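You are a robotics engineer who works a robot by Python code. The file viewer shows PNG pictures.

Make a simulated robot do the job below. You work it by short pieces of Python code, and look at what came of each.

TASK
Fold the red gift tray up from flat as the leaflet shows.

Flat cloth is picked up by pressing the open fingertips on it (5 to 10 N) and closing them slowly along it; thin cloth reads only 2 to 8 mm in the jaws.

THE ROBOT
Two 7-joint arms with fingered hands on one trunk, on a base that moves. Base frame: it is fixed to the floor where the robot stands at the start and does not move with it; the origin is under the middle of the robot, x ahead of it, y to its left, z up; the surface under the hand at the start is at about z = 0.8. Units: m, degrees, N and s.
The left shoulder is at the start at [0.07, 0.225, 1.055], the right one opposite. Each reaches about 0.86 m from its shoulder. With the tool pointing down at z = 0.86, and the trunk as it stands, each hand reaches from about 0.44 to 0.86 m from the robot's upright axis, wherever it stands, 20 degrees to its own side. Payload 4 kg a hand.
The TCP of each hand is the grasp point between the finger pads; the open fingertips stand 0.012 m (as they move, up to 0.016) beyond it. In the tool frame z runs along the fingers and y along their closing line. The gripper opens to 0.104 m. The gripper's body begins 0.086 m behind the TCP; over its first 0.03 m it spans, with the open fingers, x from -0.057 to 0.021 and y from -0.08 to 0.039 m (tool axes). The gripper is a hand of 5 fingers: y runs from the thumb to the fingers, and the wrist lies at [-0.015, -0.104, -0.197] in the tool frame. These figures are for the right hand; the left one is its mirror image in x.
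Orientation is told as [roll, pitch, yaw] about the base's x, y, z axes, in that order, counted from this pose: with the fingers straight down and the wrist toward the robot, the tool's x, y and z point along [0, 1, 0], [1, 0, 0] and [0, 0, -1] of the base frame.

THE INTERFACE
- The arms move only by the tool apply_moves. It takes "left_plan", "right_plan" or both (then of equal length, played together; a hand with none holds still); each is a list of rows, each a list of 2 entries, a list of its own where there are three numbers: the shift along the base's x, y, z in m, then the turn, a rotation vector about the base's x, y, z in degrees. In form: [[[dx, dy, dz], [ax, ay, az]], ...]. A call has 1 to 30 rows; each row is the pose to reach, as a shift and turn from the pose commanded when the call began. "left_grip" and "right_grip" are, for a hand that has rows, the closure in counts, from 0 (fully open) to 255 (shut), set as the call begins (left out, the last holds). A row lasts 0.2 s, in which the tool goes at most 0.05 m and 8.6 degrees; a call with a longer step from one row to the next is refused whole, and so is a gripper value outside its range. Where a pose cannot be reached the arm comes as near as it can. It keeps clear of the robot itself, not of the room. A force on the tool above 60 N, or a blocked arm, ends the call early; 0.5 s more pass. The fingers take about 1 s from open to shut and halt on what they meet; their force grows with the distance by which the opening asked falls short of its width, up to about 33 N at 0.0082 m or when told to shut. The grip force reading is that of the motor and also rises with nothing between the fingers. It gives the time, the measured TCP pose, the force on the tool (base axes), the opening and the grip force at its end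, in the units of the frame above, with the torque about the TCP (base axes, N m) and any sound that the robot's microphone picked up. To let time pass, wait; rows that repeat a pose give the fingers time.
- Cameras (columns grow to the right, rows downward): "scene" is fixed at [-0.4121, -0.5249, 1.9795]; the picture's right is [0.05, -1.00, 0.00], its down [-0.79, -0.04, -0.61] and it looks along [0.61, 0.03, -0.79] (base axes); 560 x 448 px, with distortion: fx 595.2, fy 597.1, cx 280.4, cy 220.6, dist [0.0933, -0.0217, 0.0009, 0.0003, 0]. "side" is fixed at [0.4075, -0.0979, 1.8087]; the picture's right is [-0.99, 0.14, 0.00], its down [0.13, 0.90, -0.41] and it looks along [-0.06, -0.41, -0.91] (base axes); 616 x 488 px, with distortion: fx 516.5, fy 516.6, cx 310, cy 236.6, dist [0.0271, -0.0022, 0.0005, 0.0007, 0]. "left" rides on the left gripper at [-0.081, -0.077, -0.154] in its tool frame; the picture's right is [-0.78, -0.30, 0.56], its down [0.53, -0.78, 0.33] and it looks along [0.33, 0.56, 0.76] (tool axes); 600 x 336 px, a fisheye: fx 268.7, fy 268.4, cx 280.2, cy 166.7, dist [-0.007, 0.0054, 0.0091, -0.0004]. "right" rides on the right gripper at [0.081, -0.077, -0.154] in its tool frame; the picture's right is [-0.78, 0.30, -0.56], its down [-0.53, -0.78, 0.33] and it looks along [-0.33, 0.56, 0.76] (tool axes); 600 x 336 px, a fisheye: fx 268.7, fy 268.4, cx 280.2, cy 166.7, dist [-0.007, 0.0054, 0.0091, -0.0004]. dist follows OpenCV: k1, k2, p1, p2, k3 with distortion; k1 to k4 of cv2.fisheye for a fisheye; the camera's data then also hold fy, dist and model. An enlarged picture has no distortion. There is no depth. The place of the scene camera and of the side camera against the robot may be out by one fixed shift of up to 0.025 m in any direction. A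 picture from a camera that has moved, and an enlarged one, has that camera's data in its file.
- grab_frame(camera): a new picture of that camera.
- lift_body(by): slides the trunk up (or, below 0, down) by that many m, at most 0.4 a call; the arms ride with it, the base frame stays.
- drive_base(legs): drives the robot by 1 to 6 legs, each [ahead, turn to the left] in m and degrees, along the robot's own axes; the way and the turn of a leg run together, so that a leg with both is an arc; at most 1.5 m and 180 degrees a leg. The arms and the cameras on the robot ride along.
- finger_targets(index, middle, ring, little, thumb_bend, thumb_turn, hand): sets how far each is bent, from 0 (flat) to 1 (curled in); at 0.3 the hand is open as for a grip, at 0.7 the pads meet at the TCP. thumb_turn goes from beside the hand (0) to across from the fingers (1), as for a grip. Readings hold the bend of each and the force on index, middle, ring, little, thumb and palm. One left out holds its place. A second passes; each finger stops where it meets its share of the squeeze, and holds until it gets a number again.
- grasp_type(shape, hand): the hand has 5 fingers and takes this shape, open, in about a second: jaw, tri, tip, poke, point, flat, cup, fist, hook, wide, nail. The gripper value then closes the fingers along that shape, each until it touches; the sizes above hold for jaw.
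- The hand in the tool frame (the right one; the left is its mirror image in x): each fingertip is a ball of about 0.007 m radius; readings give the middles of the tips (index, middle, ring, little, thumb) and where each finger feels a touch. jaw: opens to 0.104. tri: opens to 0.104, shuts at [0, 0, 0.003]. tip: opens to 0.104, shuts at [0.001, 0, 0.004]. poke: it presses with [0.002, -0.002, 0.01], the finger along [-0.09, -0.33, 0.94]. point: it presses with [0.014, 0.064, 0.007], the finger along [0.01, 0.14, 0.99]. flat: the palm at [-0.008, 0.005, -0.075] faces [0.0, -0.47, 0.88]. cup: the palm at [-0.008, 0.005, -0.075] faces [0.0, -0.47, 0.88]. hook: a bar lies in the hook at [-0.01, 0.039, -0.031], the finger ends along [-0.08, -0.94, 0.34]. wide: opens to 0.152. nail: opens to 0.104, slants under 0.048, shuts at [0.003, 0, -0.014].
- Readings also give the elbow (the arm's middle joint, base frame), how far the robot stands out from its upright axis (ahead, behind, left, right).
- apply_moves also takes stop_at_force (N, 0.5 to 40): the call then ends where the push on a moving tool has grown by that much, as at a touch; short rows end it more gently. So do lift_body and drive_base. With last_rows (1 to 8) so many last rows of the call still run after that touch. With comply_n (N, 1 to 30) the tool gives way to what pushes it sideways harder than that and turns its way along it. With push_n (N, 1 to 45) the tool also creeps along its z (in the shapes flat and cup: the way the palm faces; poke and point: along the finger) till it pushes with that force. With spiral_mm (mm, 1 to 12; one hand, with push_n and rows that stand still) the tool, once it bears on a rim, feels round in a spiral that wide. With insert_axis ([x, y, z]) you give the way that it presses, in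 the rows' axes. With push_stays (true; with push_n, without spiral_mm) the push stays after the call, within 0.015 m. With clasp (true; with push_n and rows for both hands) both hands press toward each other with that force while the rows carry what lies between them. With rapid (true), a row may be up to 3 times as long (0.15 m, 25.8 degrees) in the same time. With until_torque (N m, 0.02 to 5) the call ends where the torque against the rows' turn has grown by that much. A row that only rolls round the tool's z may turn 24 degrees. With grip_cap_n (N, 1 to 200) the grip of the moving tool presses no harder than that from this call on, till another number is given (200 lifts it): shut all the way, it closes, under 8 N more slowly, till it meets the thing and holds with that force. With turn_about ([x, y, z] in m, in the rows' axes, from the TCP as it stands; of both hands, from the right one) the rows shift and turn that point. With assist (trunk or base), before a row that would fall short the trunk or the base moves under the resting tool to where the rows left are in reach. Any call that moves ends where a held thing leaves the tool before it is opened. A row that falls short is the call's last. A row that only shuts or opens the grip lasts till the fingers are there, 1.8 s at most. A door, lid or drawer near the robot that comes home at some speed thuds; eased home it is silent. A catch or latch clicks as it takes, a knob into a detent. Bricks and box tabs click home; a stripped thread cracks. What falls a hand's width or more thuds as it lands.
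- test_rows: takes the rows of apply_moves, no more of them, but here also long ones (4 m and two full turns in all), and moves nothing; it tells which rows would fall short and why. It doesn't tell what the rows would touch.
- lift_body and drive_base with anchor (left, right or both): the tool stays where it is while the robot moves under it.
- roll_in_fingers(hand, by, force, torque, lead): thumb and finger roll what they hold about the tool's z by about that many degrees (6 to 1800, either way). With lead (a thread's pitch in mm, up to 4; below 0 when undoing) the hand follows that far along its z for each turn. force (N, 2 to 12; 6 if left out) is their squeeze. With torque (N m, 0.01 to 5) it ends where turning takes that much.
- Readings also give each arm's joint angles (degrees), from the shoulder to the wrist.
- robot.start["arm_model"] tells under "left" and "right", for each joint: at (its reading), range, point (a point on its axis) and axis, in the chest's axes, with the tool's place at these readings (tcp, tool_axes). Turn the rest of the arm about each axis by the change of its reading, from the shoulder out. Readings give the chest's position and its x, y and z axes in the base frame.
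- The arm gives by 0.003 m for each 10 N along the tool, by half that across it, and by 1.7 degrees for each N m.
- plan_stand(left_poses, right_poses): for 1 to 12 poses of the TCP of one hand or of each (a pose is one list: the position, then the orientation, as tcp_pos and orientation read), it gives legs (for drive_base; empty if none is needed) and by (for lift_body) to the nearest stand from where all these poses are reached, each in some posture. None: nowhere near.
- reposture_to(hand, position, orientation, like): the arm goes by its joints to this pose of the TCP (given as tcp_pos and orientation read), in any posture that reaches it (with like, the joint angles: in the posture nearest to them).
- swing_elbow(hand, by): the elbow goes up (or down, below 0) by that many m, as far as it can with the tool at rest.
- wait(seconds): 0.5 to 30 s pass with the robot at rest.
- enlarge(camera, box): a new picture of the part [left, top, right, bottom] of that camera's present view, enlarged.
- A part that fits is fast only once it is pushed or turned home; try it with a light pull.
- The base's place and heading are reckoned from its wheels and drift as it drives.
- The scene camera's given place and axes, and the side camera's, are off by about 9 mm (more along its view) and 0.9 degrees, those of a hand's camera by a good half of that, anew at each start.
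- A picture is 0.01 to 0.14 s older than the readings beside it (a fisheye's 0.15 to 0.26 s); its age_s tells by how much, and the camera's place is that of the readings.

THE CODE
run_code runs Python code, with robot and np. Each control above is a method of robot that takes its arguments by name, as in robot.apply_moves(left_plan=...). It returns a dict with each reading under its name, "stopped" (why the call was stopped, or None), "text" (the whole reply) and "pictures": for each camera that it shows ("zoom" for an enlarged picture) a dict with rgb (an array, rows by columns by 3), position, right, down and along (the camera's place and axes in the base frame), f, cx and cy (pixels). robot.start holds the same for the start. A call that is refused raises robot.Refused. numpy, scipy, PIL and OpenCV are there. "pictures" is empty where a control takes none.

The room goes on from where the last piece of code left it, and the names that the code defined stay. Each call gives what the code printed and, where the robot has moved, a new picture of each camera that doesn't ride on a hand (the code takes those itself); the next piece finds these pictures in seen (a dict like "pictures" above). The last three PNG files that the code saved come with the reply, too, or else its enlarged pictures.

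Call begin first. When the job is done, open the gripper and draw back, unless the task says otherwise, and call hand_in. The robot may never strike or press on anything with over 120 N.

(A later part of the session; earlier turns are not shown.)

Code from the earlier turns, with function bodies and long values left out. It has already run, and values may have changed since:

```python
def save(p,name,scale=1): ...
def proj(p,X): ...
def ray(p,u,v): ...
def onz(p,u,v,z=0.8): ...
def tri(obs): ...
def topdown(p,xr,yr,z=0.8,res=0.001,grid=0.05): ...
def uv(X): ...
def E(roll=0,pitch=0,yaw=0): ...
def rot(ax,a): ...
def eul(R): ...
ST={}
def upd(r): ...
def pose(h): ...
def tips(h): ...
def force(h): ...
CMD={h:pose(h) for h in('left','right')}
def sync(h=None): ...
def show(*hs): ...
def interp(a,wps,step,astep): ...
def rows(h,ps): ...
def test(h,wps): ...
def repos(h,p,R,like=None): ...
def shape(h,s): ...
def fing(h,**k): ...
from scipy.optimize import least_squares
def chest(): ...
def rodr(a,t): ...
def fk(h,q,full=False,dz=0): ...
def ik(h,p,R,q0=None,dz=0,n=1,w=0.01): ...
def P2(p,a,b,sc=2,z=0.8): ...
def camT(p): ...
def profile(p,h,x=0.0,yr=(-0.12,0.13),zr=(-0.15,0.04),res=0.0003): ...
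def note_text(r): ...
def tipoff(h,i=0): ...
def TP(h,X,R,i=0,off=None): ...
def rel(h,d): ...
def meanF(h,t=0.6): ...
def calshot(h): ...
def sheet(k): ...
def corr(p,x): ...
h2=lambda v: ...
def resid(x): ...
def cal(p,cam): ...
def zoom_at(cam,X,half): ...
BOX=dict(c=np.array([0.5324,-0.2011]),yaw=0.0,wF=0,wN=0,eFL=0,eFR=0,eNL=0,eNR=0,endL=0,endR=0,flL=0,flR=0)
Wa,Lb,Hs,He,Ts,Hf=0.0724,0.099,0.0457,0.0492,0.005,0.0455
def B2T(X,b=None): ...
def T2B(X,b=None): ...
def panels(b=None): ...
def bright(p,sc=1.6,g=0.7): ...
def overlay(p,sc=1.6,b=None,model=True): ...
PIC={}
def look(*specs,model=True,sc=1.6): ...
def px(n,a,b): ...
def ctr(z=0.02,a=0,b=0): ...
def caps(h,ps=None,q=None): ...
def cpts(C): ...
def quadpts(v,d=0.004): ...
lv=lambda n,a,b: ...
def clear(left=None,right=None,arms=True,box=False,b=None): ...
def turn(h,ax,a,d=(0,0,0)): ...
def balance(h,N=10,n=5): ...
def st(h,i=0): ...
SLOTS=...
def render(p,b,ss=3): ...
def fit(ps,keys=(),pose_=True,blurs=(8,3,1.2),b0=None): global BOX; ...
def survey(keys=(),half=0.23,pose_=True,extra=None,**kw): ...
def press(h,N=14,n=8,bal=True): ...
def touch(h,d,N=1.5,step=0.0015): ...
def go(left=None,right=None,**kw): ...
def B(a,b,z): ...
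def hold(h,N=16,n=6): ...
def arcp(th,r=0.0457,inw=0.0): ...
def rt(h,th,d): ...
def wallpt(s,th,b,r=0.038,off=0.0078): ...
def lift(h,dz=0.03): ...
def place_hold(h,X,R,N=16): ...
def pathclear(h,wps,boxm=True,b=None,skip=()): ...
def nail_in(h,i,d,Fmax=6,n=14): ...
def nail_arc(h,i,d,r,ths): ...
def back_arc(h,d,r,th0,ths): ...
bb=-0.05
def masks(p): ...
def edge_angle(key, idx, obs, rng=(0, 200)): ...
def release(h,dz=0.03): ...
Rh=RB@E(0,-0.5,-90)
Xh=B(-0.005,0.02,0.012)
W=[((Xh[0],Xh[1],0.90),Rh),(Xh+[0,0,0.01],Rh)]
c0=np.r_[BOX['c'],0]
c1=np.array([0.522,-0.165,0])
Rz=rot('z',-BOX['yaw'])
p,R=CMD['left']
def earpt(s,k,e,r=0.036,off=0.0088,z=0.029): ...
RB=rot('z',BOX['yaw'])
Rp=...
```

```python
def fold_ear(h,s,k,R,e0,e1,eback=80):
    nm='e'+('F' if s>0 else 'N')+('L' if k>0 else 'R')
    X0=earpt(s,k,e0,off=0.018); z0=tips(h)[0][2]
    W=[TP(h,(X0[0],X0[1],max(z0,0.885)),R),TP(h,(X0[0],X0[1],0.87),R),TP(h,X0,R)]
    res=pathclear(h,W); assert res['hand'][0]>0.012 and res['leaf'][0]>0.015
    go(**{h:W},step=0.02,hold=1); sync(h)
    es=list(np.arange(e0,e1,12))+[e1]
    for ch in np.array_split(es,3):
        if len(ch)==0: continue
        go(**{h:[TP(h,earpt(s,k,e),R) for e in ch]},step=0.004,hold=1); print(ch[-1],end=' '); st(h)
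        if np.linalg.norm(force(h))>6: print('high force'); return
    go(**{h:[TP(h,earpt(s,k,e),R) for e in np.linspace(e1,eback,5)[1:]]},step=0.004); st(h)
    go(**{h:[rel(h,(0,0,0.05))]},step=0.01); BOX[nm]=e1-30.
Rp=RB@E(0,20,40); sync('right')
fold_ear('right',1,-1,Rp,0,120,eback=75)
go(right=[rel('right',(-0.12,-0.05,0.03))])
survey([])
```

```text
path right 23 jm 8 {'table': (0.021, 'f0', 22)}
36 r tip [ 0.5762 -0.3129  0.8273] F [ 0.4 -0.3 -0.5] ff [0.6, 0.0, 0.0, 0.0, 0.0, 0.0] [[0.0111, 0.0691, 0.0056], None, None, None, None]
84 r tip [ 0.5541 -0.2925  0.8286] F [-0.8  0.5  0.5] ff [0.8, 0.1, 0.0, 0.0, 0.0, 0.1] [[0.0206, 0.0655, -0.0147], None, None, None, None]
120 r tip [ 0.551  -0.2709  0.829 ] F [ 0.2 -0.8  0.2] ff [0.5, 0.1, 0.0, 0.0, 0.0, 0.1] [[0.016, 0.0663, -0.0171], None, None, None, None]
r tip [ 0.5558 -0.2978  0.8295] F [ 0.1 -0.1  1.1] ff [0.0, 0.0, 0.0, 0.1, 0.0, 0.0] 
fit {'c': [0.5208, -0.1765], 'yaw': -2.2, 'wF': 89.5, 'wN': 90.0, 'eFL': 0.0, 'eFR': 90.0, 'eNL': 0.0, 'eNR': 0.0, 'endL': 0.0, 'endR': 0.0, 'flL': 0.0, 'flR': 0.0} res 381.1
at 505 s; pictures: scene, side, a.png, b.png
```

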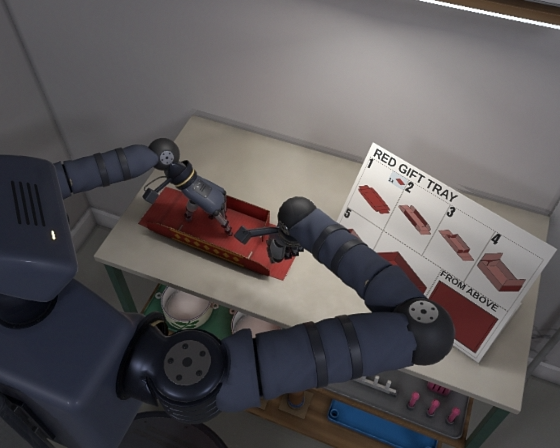

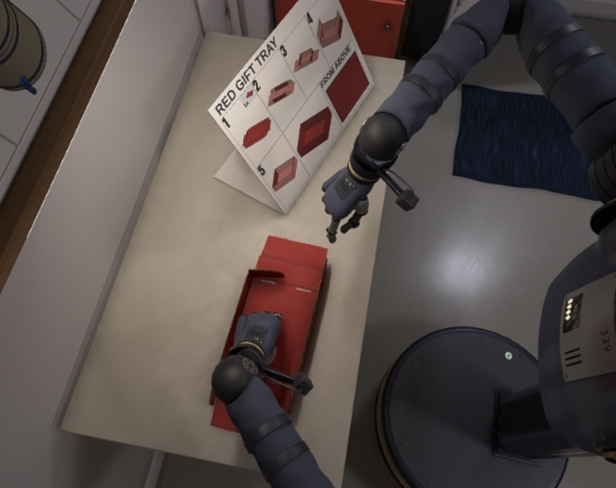

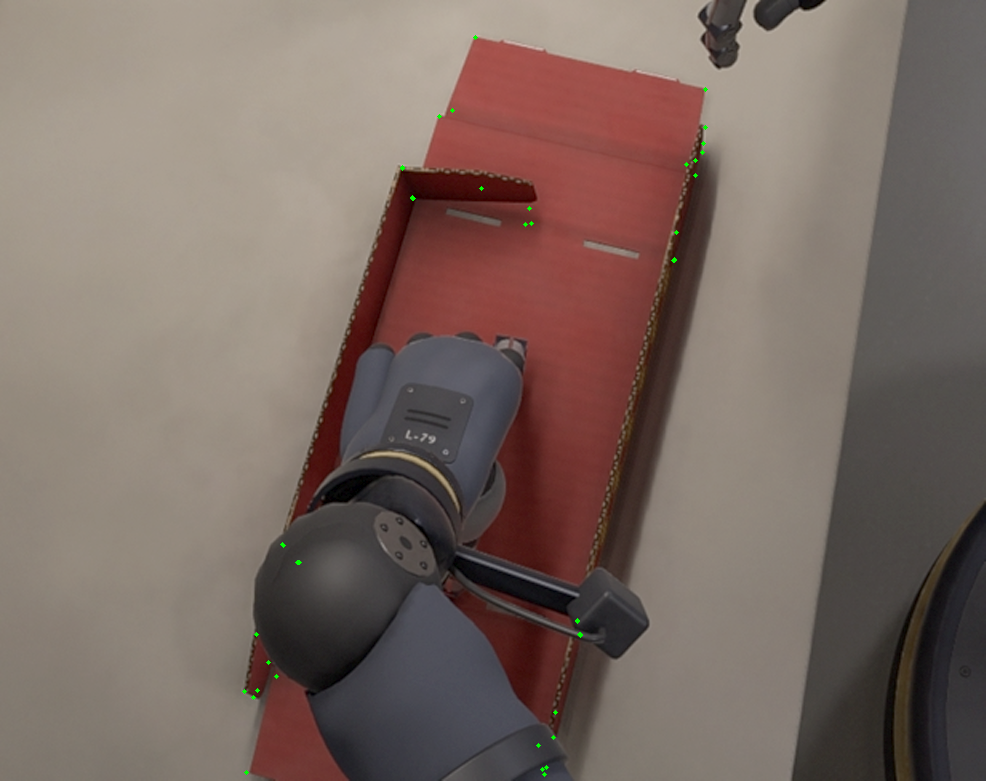

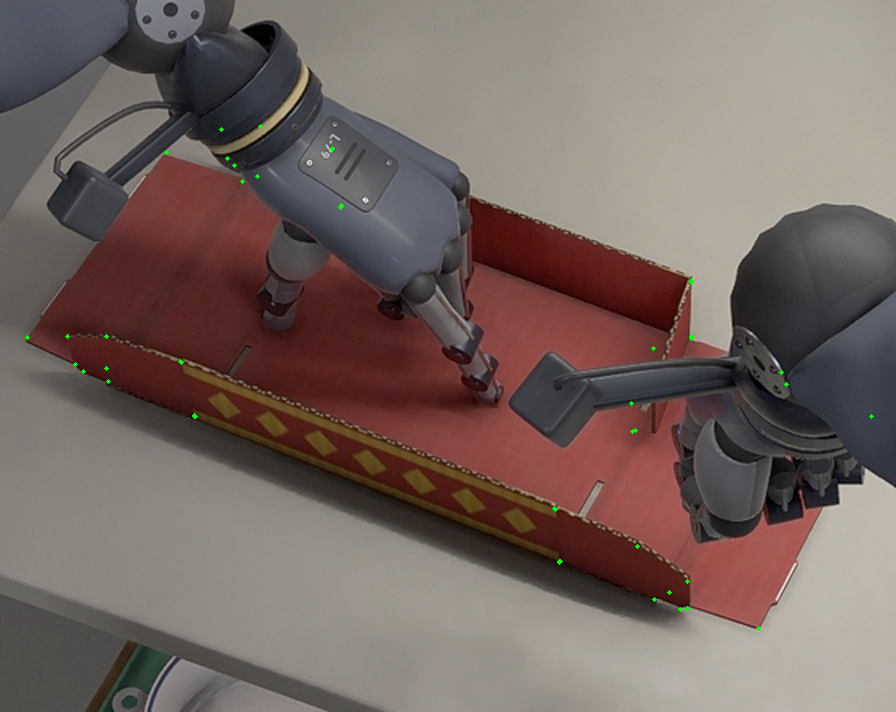

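```python
RB=rot('z',BOX['yaw']); BOX['eFR']=79.
fold_ear('right',1,-1,Rp,76,127,eback=80); BOX['eFR']=89.
fold_ear('right',-1,-1,Rp,0,127,eback=80); BOX['eNR']=89.
go(right=[rel('right',(-0.06,-0.08,0.05))])
survey([])
```

```text
path right 15 jm 27 {'table': (0.021, 'f0', 14)}
88 r tip [ 0.5533 -0.2863  0.8286] F [-0.7 -0.9 -0.1] ff [0.1, 0.0, 0.0, 0.1, 0.0, 0.1] 
112 r tip [ 0.554  -0.2713  0.8291] F [-0.1 -0.1  0.2] ff [0.2, 0.0, 0.0, 0.0, 0.1, 0.0] 
127 r tip [ 0.5564 -0.2632  0.8288] F [ 0.2 -0.5  0.2] ff [0.4, 0.0, 0.0, 0.0, 0.0, 0.0] [[0.0142, 0.0672, -0.019], None, None, None, None]
r tip [ 0.555  -0.2902  0.8291] F [ 0.1 -1.1  0.1] ff [0.0, 0.0, 0.0, 0.1, 0.0, 0.0] 
path right 13 jm 24 {'table': (0.021, 'f0', 12)}
36 r tip [ 0.4527 -0.3105  0.8283] F [-3.8 -1.   1.1] ff [5.1, 0.0, 0.1, 0.0, 0.1, 0.0] [[0.0098, 0.0659, -0.0007], None, None, None, None]
84 r tip [ 0.4843 -0.2833  0.829 ] F [-3.8 -4.7  1.6] ff [6.9, 0.1, 0.1, 0.0, 0.0, 0.0] [[0.0106, 0.0722, -0.0031], None, None, None, None]
high force
fit {'c': [0.5385, -0.1515], 'yaw': 9.0, 'wF': 89.5, 'wN': 90.0, 'eFL': 0.0, 'eFR': 89.0, 'eNL': 0.0, 'eNR': 89.0, 'endL': 0.0, 'endR': 0.0, 'flL': 0.0, 'flR': 0.0} res 533.9
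at 533 s; pictures: scene, side, a.png, b.png
```

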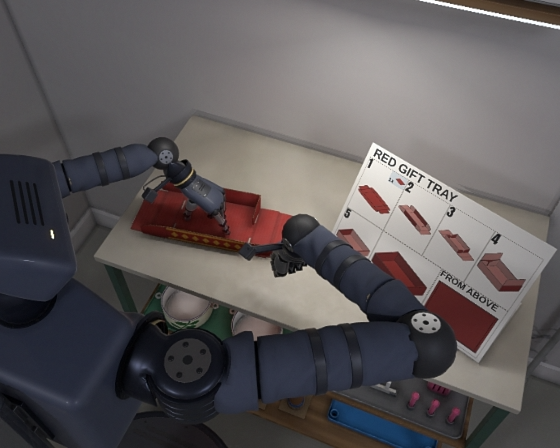

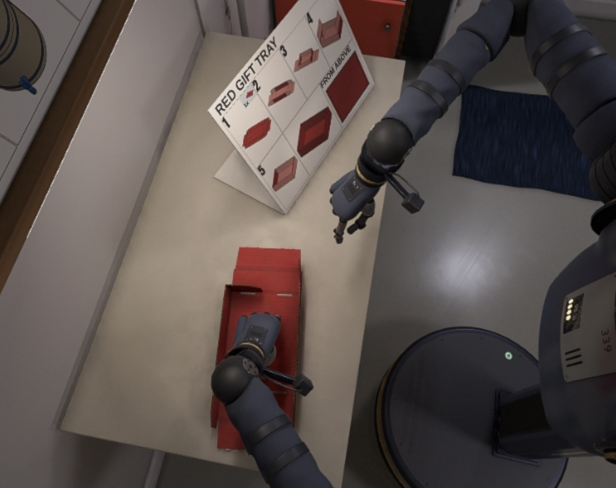

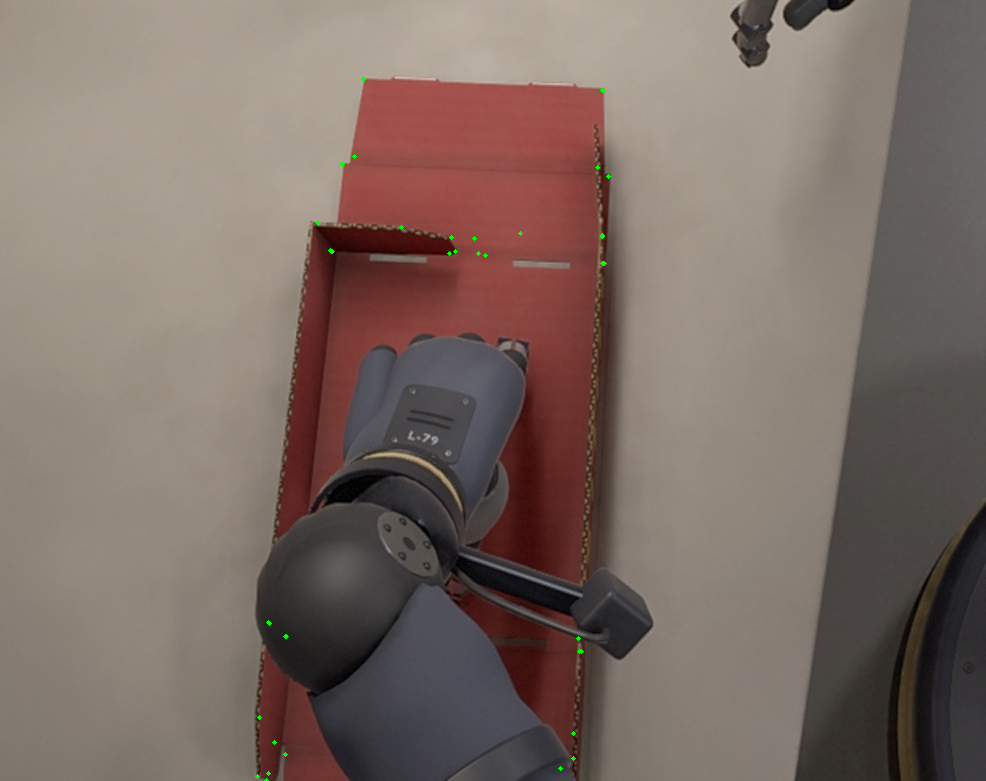

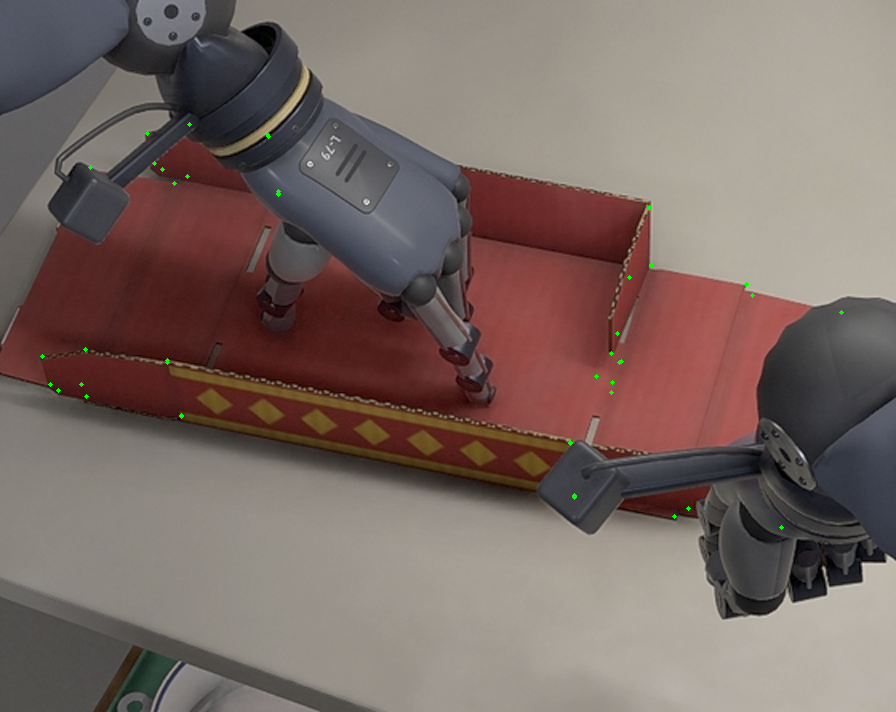

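```python
BOX['eNR']=7.; BOX['eFR']=92.
st('left')
RB=rot('z',BOX['yaw'])
X=B(-Wa,-Lb-0.03,0.01)
look(('right',X,0.06),('side',X,0.085),('left',X,0.08),model=False)
```

```text
l tip [ 0.5173 -0.1939  0.8072] F [-0.5  1.9 10.8] ff [10.7, 0.0, 0.0, 0.1, 0.0, 0.0] [[-0.0029, 0.0533, 0.0109], None, None, None, None]
at 539 s; pictures: a.png, b.png, c.png
```

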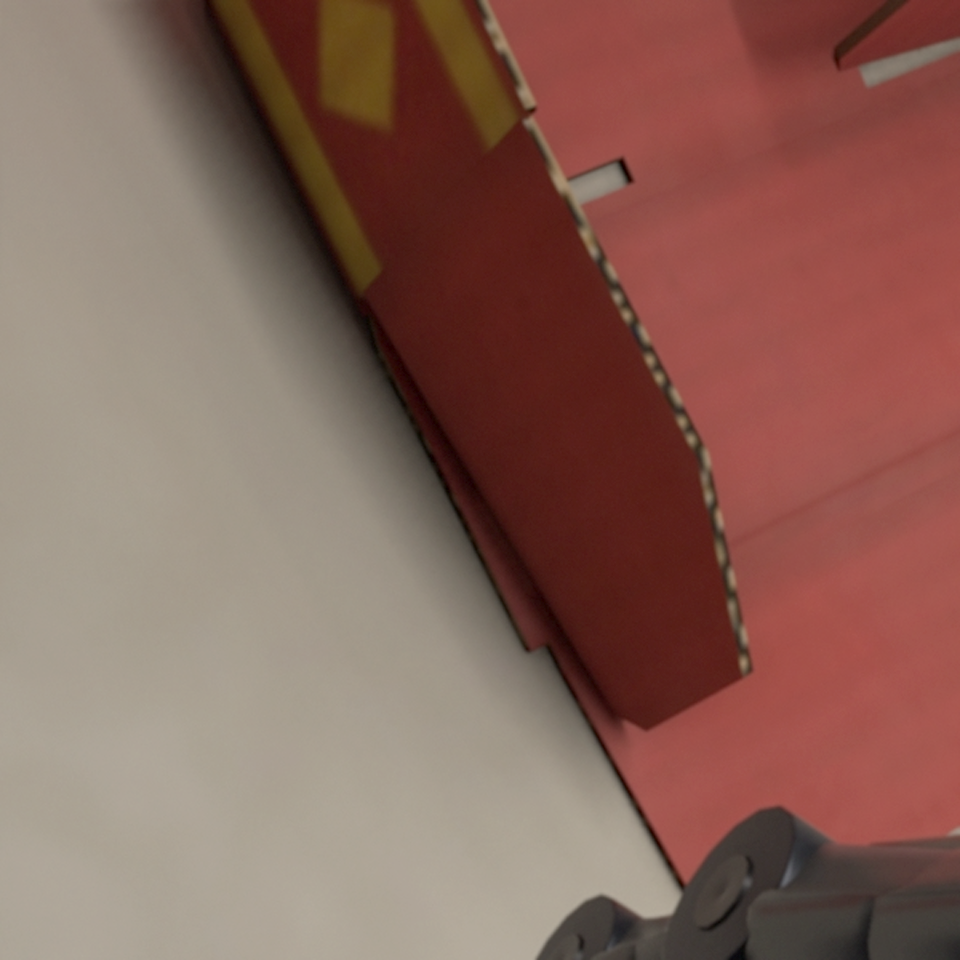

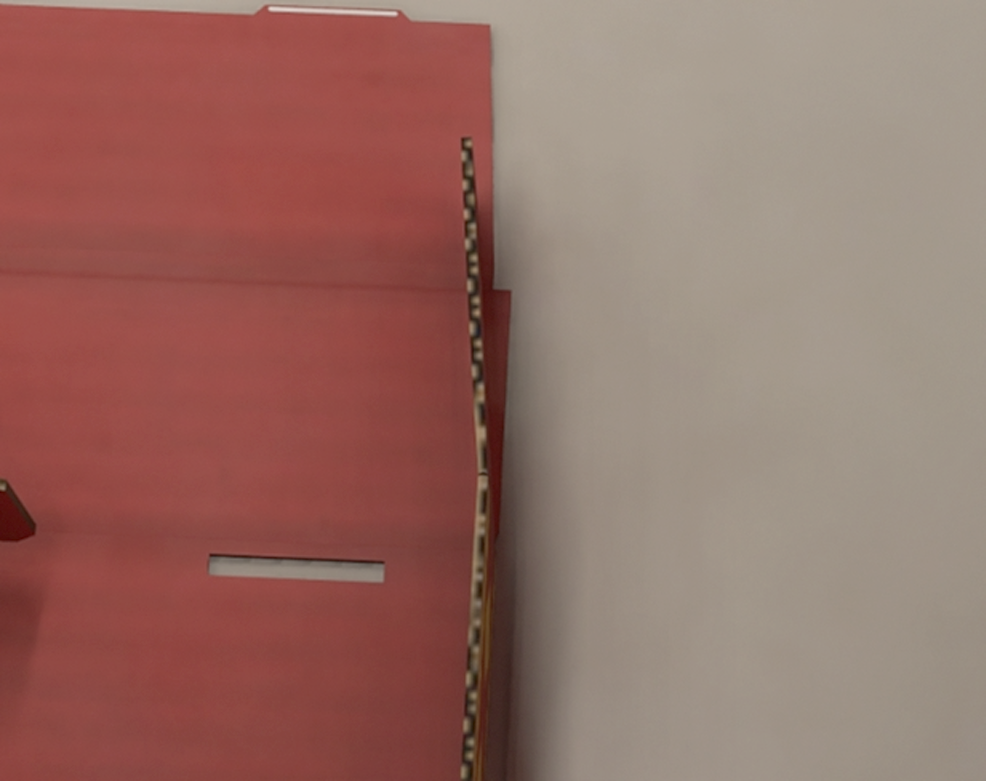

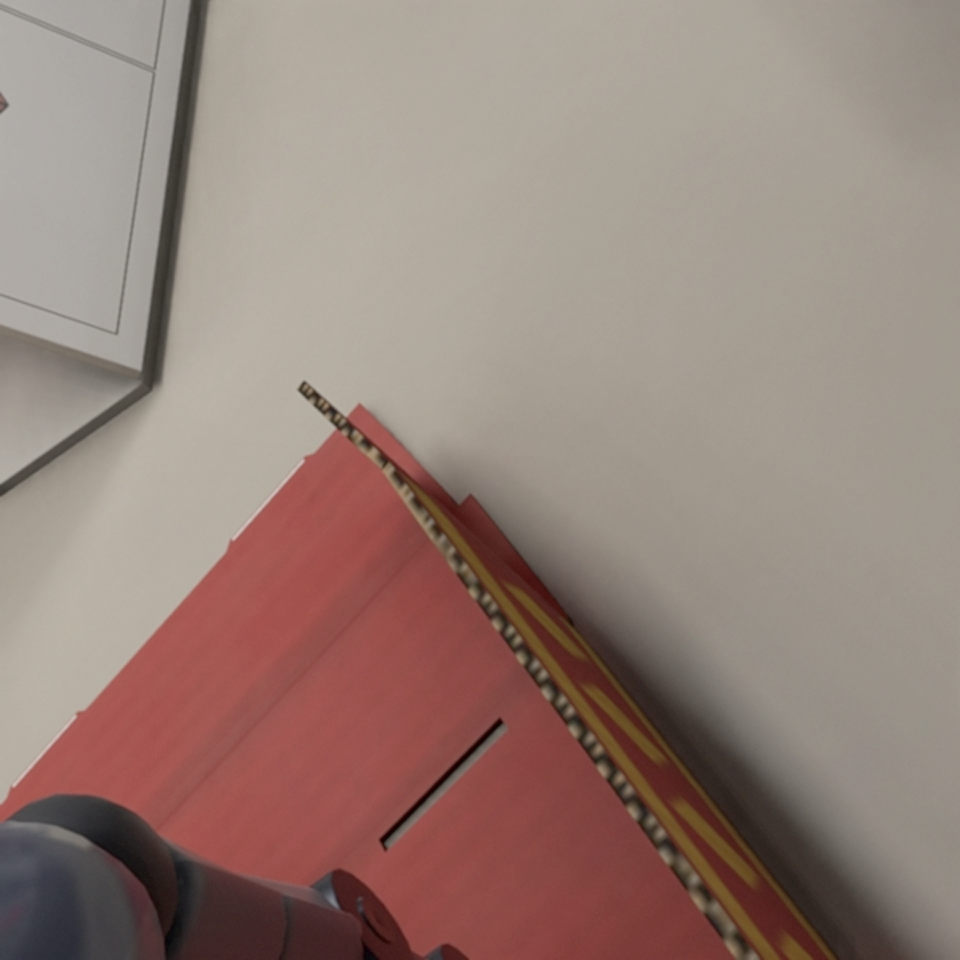

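```python
release('left',0.02); go(left=[CMD['left']],left_grip=30,hold=3); go(left=[CMD['left']],left_grip=0,hold=3); print(ST['left_fingertips'])
survey([]); RB=rot('z',BOX['yaw'])
Rh=RB@E(0,-0.5,-90); Xh=B(-0.005,0.025,0.012); print(clear((Xh,Rh),None,box=True))
place_hold('left',Xh,Rh,N=12)
def ear_path(h,s,k,es,yaw,p0=0,p1=20,r0=0.052,r1=0.040):
    out=[]
    for e in es:
        f=np.clip((e-25)/50,0,1)
        out.append(TP(h,earpt(s,k,e,r=r0+(r1-r0)*f,z=0.013+0.016*f),rot('z',BOX['yaw'])@E(0,p0+(p1-p0)*f,yaw)))
    return out
for e in (7,25,45,60,75,100,125):
    x=ear_path('right',-1,-1,[e],30)[0]; print(e,clear(None,x,box=True,b={**BOX,'eNR':e})[30:],ik('right',*x)[0][2])
```

```text
[[-0.0004, 0.0534, 0.0037], [0.0094, -0.0046, -0.0469], [0.0244, -0.0074, -0.0553], [0.0374, -0.0079, -0.0624], [-0.0001, -0.0596, 0.0008]]
fit {'c': [0.538, -0.1508], 'yaw': 9.0, 'wF': 89.5, 'wN': 90.0, 'eFL': 0.0, 'eFR': 92.0, 'eNL': 0.0, 'eNR': 7.0, 'endL': 0.0, 'endR': 0.0, 'flL': 0.0, 'flR': 0.0} res 543.1
{'left-leaf': ('f0', (0.248)), 'l:f0-base': -0.0, 'l:thumb-base': 0.001, 'right-leaf': ('palm', (0.158)), 'hands': ('palm', 'f0', (0.202))}
left holding [-0.1 -0.5 12. ] [6.9, 0.0, 0.0, 0.1, 5.3, 0.0] 12
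7  'right-leaf': ('f3', (0.096)), 'r:f0-eNR': 0.001, 'r:f0-endR': 0.005, 'hands': ('f0', 'f0', (0.122))} 34
25  'right-leaf': ('f3', (0.087)), 'r:f0-eNR': 0.001, 'r:f0-endR': 0.004, 'r:f0-flR': 0.004, 'hands': ('f0', 'f0', (0.113))} 37
45  'right-leaf': ('f3', (0.095)), 'r:f0-eNR': 0.001, 'hands': ('f0', 'f0', (0.098))} 41
60  'right-leaf': ('f3', (0.106)), 'r:f0-eNR': 0.001, 'hands': ('f0', 'f0', (0.087))} 45
75  'right-leaf': ('f3', (0.118)), 'r:f0-eNR': 0.001, 'hands': ('f0', 'f0', (0.077))} 46
100  'right-leaf': ('f3', (0.133)), 'r:f0-eNR': 0.001, 'hands': ('f0', 'f0', (0.06))} 46
125  'right-leaf': ('f3', (0.15)), 'r:f0-eNR': 0.001, 'hands': ('f0', 'f0', (0.046))} 45
at 561 s; pictures: scene, side, a.png, b.png
```

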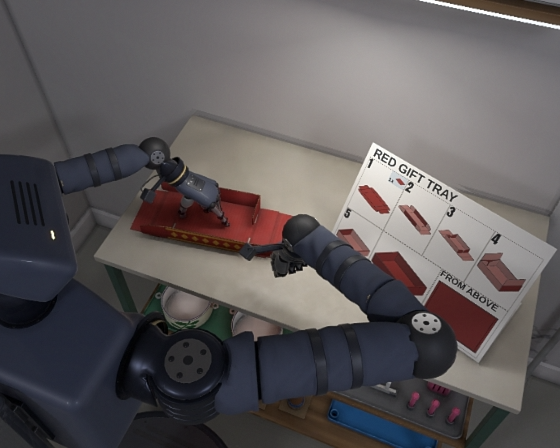

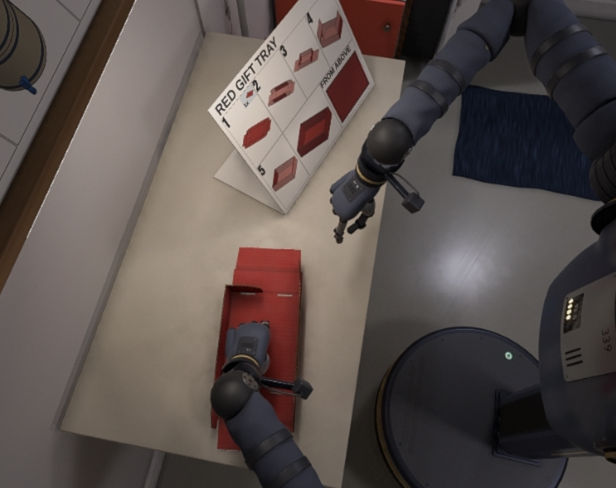

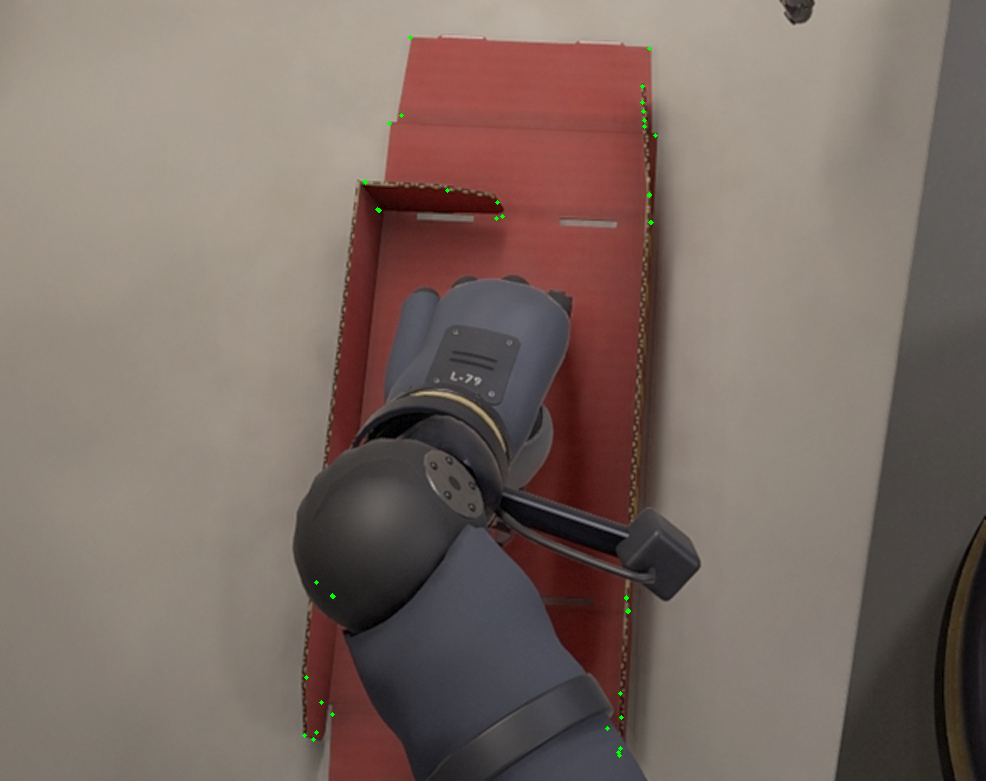

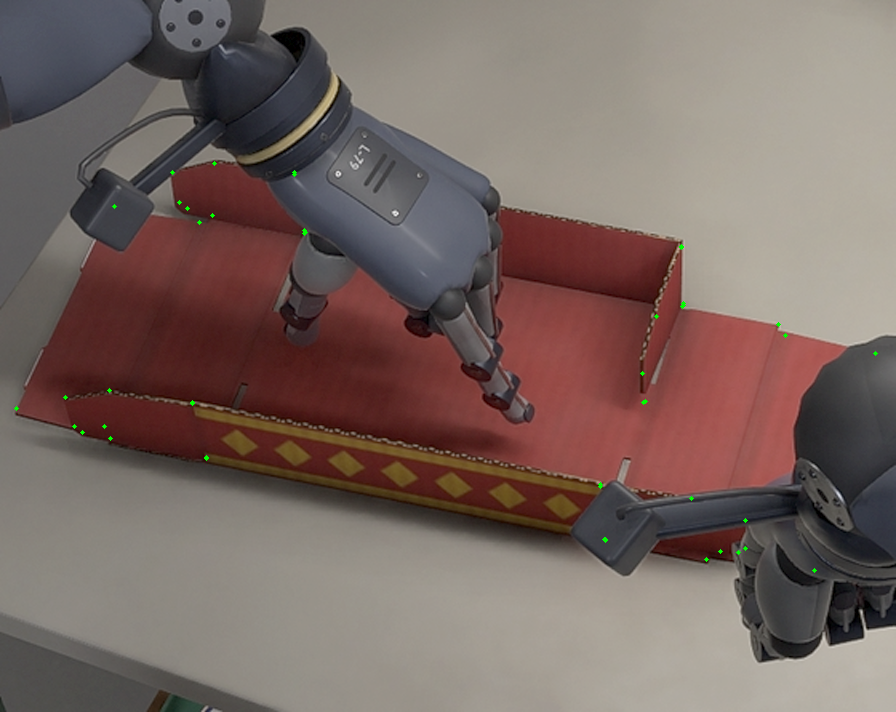

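```python
def modelpt(spec,b):
    if spec[0]=='slot': return B2T(SLOTS[spec[1]].mean(0),b)     # 0 FL,1 NL,2 FR,3 NR
    P=panels(b)[spec[0]]
    return P[spec[1]] if len(spec)==2 else (P[spec[1]],P[spec[2]])
def fitpts(obs,keys=(),pose_=True):
    global BOX
    b0=dict(BOX); keys=list(keys)
    def mk(x):
        b=dict(b0); j=0
        if pose_: b['c']=b0['c']+x[:2]*0.001; b['yaw']=b0['yaw']+x[2]; j=3
        for k,v in zip(keys,x[j:]): b[k]=b0[k]+v
        return b
    def res(x):
        b=mk(x); o=[]
        for n,u,v,*spec in obs:
            p,u,v=px(n,u,v); X=modelpt(spec,b)
            if isinstance(X,tuple):
                a,c=proj(p,X[0]),proj(p,X[1]); s=np.linalg.norm(X[0]-p['position'])/p['f']*1000
                o.append(((c-a)[0]*(v-a[1])-(c-a)[1]*(u-a[0]))/np.linalg.norm(c-a)*s)
            else: o+=list((proj(p,X)-[u,v])*np.linalg.norm(X-p['position'])/p['f']*1000)
        return np.r_[o,x*0.01]
    n=len(keys)+3*pose_; o=least_squares(res,np.zeros(n),diff_step=None,x_scale=1.0); BOX=mk(o.x)
    print({k:np.round(v,4).tolist() if k=='c' else round(float(v),1) for k,v in BOX.items()},o.fun[:-n].round(1))
fitpts([('a',445,217,'slot',2),('a',588,223,'slot',3),('a',411,36,'flR',0+1),('a',651,48,'flR',2),('b',16,417,'flL',2),('b',682,241,'wF',2),('a',359,182,'wF',2),('b',520,211,'wF',1,2),('b',193,403,'wN',1),('b',400,441,'wN',1,2),('a',503,208,'eFR',3)],['wF','wN','eFR'])
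def fold_ear2(h,s,k,yaw,e0,e1,eback=80,p0=0,p1=20,Fmax=2.8):
    nm='e'+('F' if s>0 else 'N')+('L' if k>0 else 'R')
    f=lambda es:ear_path(h,s,k,es,yaw,p0,p1)
    x0=f([e0-11])[0]; z0=CMD[h][0][2]
    W=[(np.r_[x0[0][:2],max(z0,x0[0][2]+0.06)],x0[1]),(x0[0]+[0,0,0.05],x0[1]),x0]
    res=pathclear(h,W); assert res['hand'][0]>0.012 and res['leaf'][0]>0.015 and res['table'][0]>0.002
    go(**{h:W},step=0.02,hold=1); sync(h)
    for e in list(np.arange(e0,e1-4,10))+[e1]:
        go(**{h:f([e-5,e])},step=0.003); print(e,force(h).round(1),ST[h+'_finger forces'][0],end='; ')
        if max(ST[h+'_finger forces'])>Fmax:
            print('high force'); go(**{h:f(np.linspace(e,e0-8,5)[1:])},step=0.004); return False
    go(**{h:f([e1])},hold=1)
    go(**{h:f(np.linspace(e1,eback,5)[1:])},step=0.004); st(h)
    go(**{h:[rel(h,(0,0,0.05))]},step=0.01); BOX[nm]=e1-37.; return True
ok=fold_ear2('right',-1,-1,30,7,126)
if ok: go(right=[rel('right',(-0.06,-0.08,0.05))])
look(('side',ctr(),0.25),('scene',ctr(),0.22))
```

```text
{'c': [0.5354, -0.1516], 'yaw': 9.5, 'wF': 85.7, 'wN': 94.5, 'eFL': 0.0, 'eFR': 95.6, 'eNL': 0.0, 'eNR': 7.0, 'endL': 0.0, 'endR': 0.0, 'flL': 0.0, 'flR': 0.0} [ 0.4  0.   0.2 -0.3  0.3  1.1 -0.3 -0.7 -0.7 -0.8 -0.5  1.4  1.5 -0.3
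 -1.7  0.4 -0.4 -0.5 -4.1 -0.8]
path right 12 jm 23 {'table': (0.005, 'f0', 11)}
7 [ 0.8 -0.1  0.2] 0.0; 17 [-1.   0.3 -0.6] 0.2; 27 [ 0.6 -0.4 -0.4] 0.5; 37 [-0.7 -0.2  0.3] 0.3; 47 [-0.8 -0.7  0.4] 0.4; 57 [-0.7 -0.7 -0.6] 0.4; 67 [ 0.2 -0.  -0.8] 0.3; 77 [ 0.5  0.5 -0.1] 0.3; 87 [-0.4 -1.   0.1] 0.4; 97 [ 0.6 -0.7 -0.5] 0.4; 107 [-0.4 -0.3  0.1] 0.4; 117 [-0.1  0.2 -0.2] 0.3; 126 [ 0.9 -0.3 -0.3] 0.3; r tip [ 0.5204 -0.272   0.8304] F [-0.3  0.5 -0.5] ff [0.0, 0.0, 0.0, 0.1, 0.0, 0.1]
at 597 s; pictures: scene, side, a.png, b.png
```

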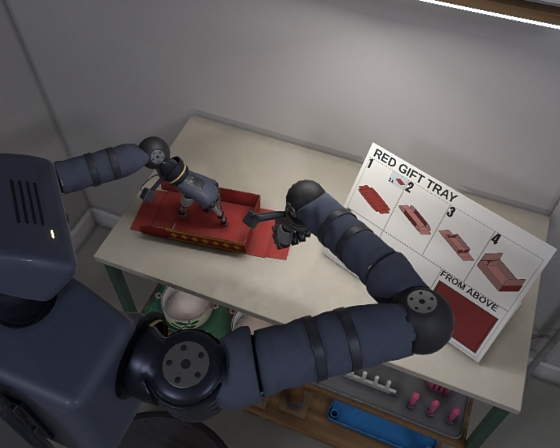

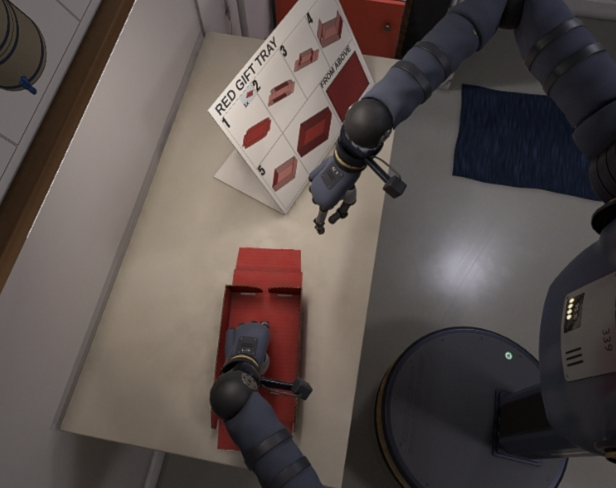

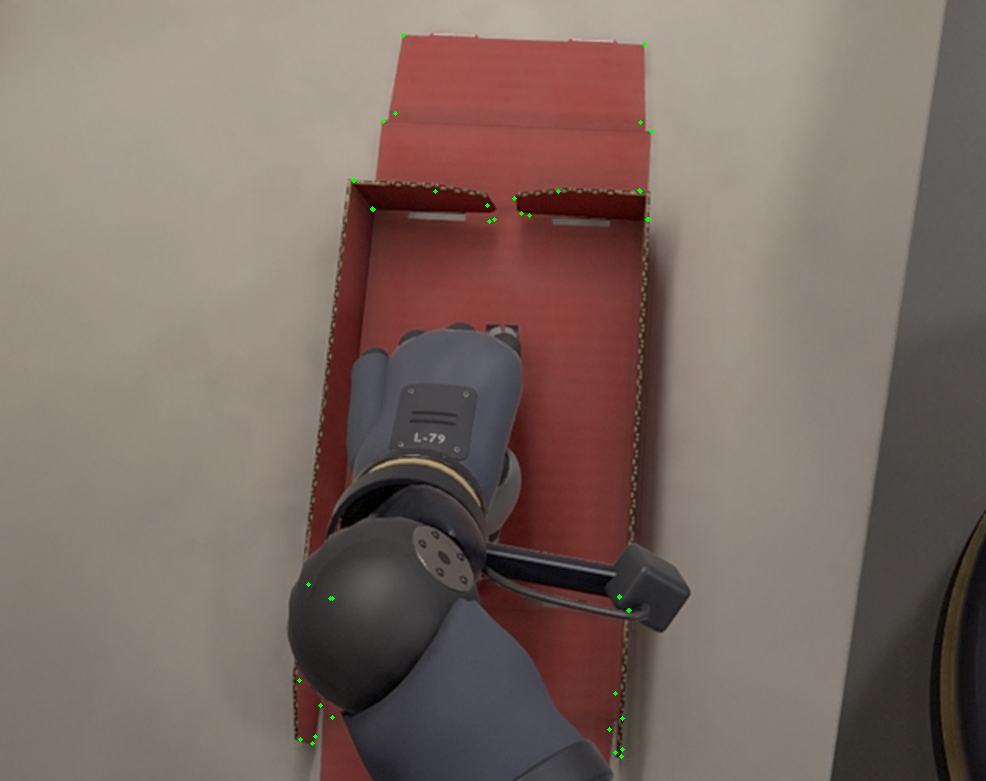

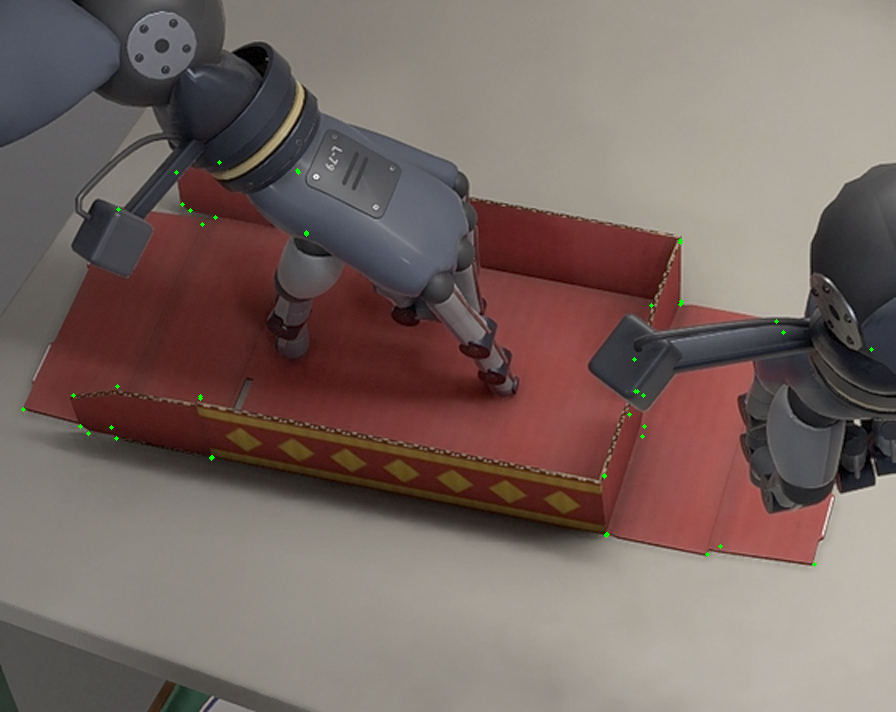

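```python
release('left',0.03); go(left=[((0.52,-0.12,0.92),E(0,0,-90)),((0.50,0.10,0.97),E(0,0,-70))],right=[((0.40,-0.42,1.0),E(0,10,30)),((0.30,-0.52,1.12),E(0,0,0))]); sync()
look(('side',ctr(0.02,0,-0.09),0.14),('side',ctr(0.02,0,0.09),0.14),('scene',ctr(),0.2),model=False)
```

```text
at 609 s; pictures: scene, side, a.png, b.png, c.png
```

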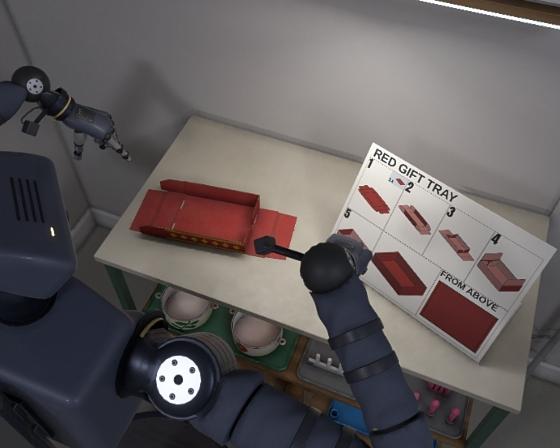

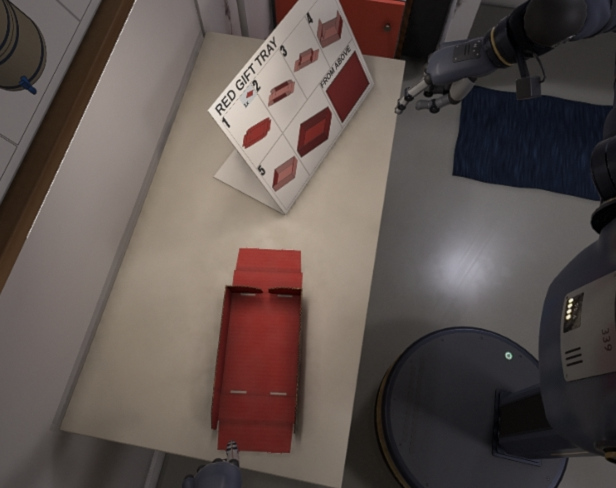

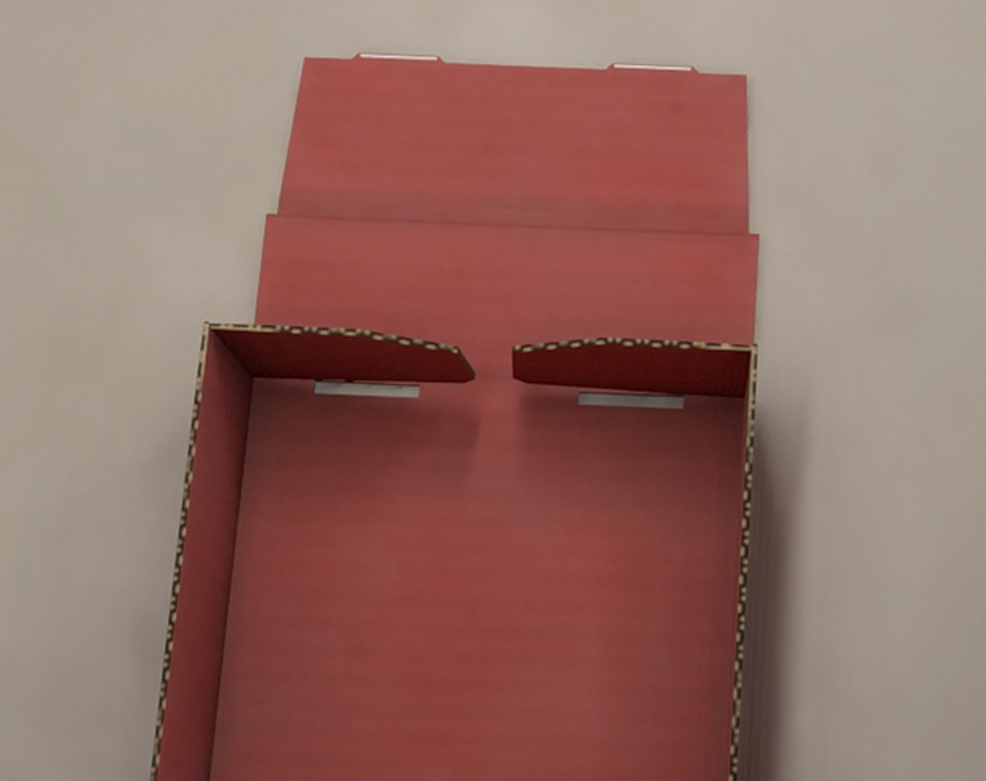

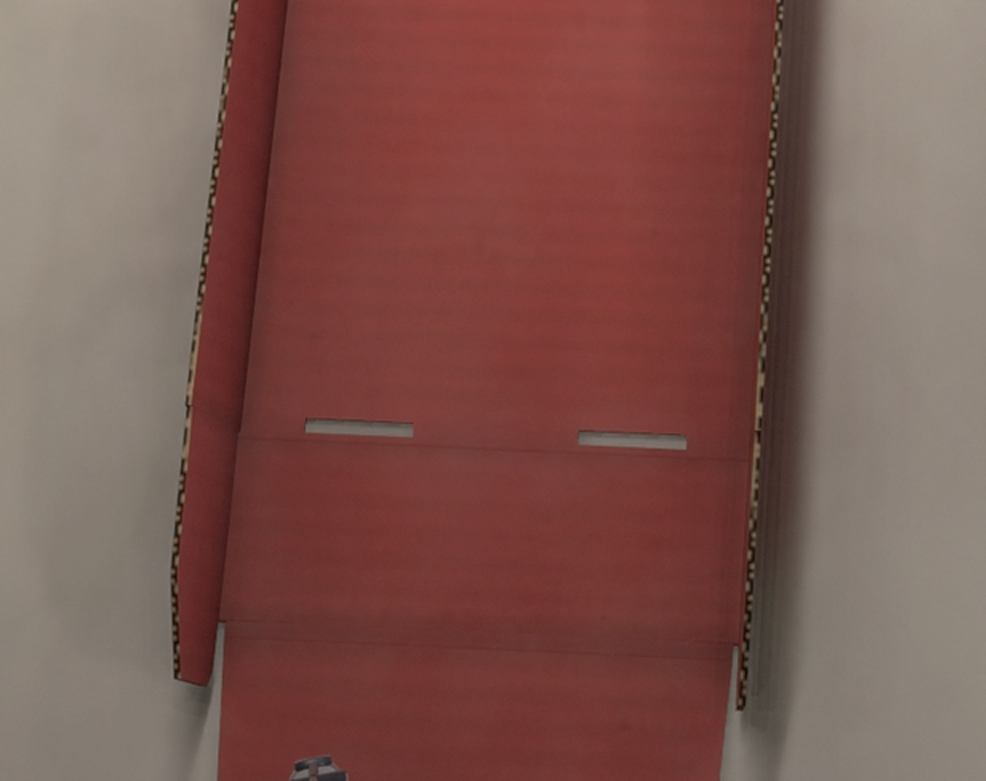

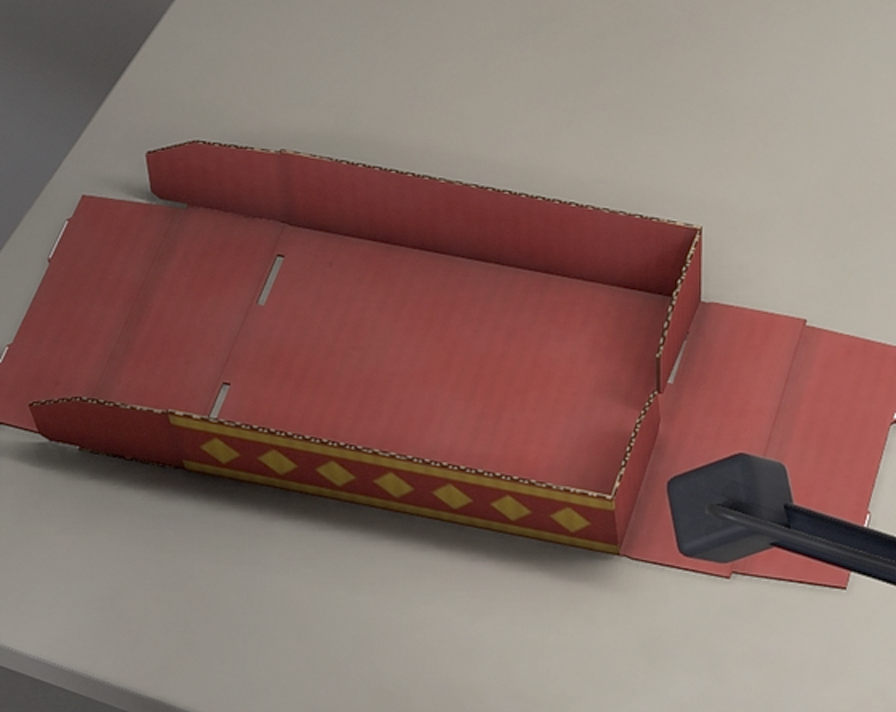

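```python
fitpts([('a',367,389,'slot',2),('a',631,401,'slot',3),('b',359,428,'slot',0),('b',632,440,'slot',1),('a',304,57,'flR',1),('a',747,75,'flR',2),('c',271,280,'slot',0),('c',81,196,'flL',1),
 ('a',207,324,'wF',2),('a',155,770,'wF',1,2),('b',192,385,'wF',1,2),('c',282,151,'wF',1),('c',699,227,'wF',2),
 ('a',754,347,'wN',2),('b',760,410,'wN',1,2),('c',169,412,'wN',1),('c',612,497,'wN',2),
 ('a',458,348,'eFR',3),('c',659,357,'eFR',3),('a',514,348,'eNR',3),('c',655,394,'eNR',3),('b',175,679,'eFL',3),('c',147,152,'eFL',3),('b',743,709,'eNL',3),('c',30,404,'eNL',3)],['wF','wN','eFR','eNR','eFL','eNL'])
```

```text
{'c': [0.5352, -0.1497], 'yaw': 9.4, 'wF': 83.5, 'wN': 88.1, 'eFL': -0.6, 'eFR': 91.2, 'eNL': 0.6, 'eNR': 89.2, 'endL': 0.0, 'endR': 0.0, 'flL': 0.0, 'flR': 0.0} [-0.1  0.3 -0.2 -0.2  0.3  0.   0.1 -0.1  0.1  0.5 -0.4  0.2 -0.5 -0.3
  0.3 -0.4 -0.3  0.   0.1  0.3 -0.8 -0.2  1.   0.4  0.2 -0.4  0.  -1.
 -0.5  0.1  0.4 -0.8  0.7  0.6  0.8  0.5  0.8  0.6  0.8 -0.1  0.2  0.1
  0.2 -0.1 -1.2 -0.3  0.2]
at 609 s; pictures: none, as the robot has not moved
```

```python
old=dict(PIC)
upd(robot.wait(seconds=30)); upd(robot.wait(seconds=30))
look(('side',ctr(0.02,0,-0.09),0.14),model=False)
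print(old['a'][0]['cx'],PIC['a'][0]['cx'])
```

```text
507.2 508.7
at 673 s; pictures: scene, side, a.png
```

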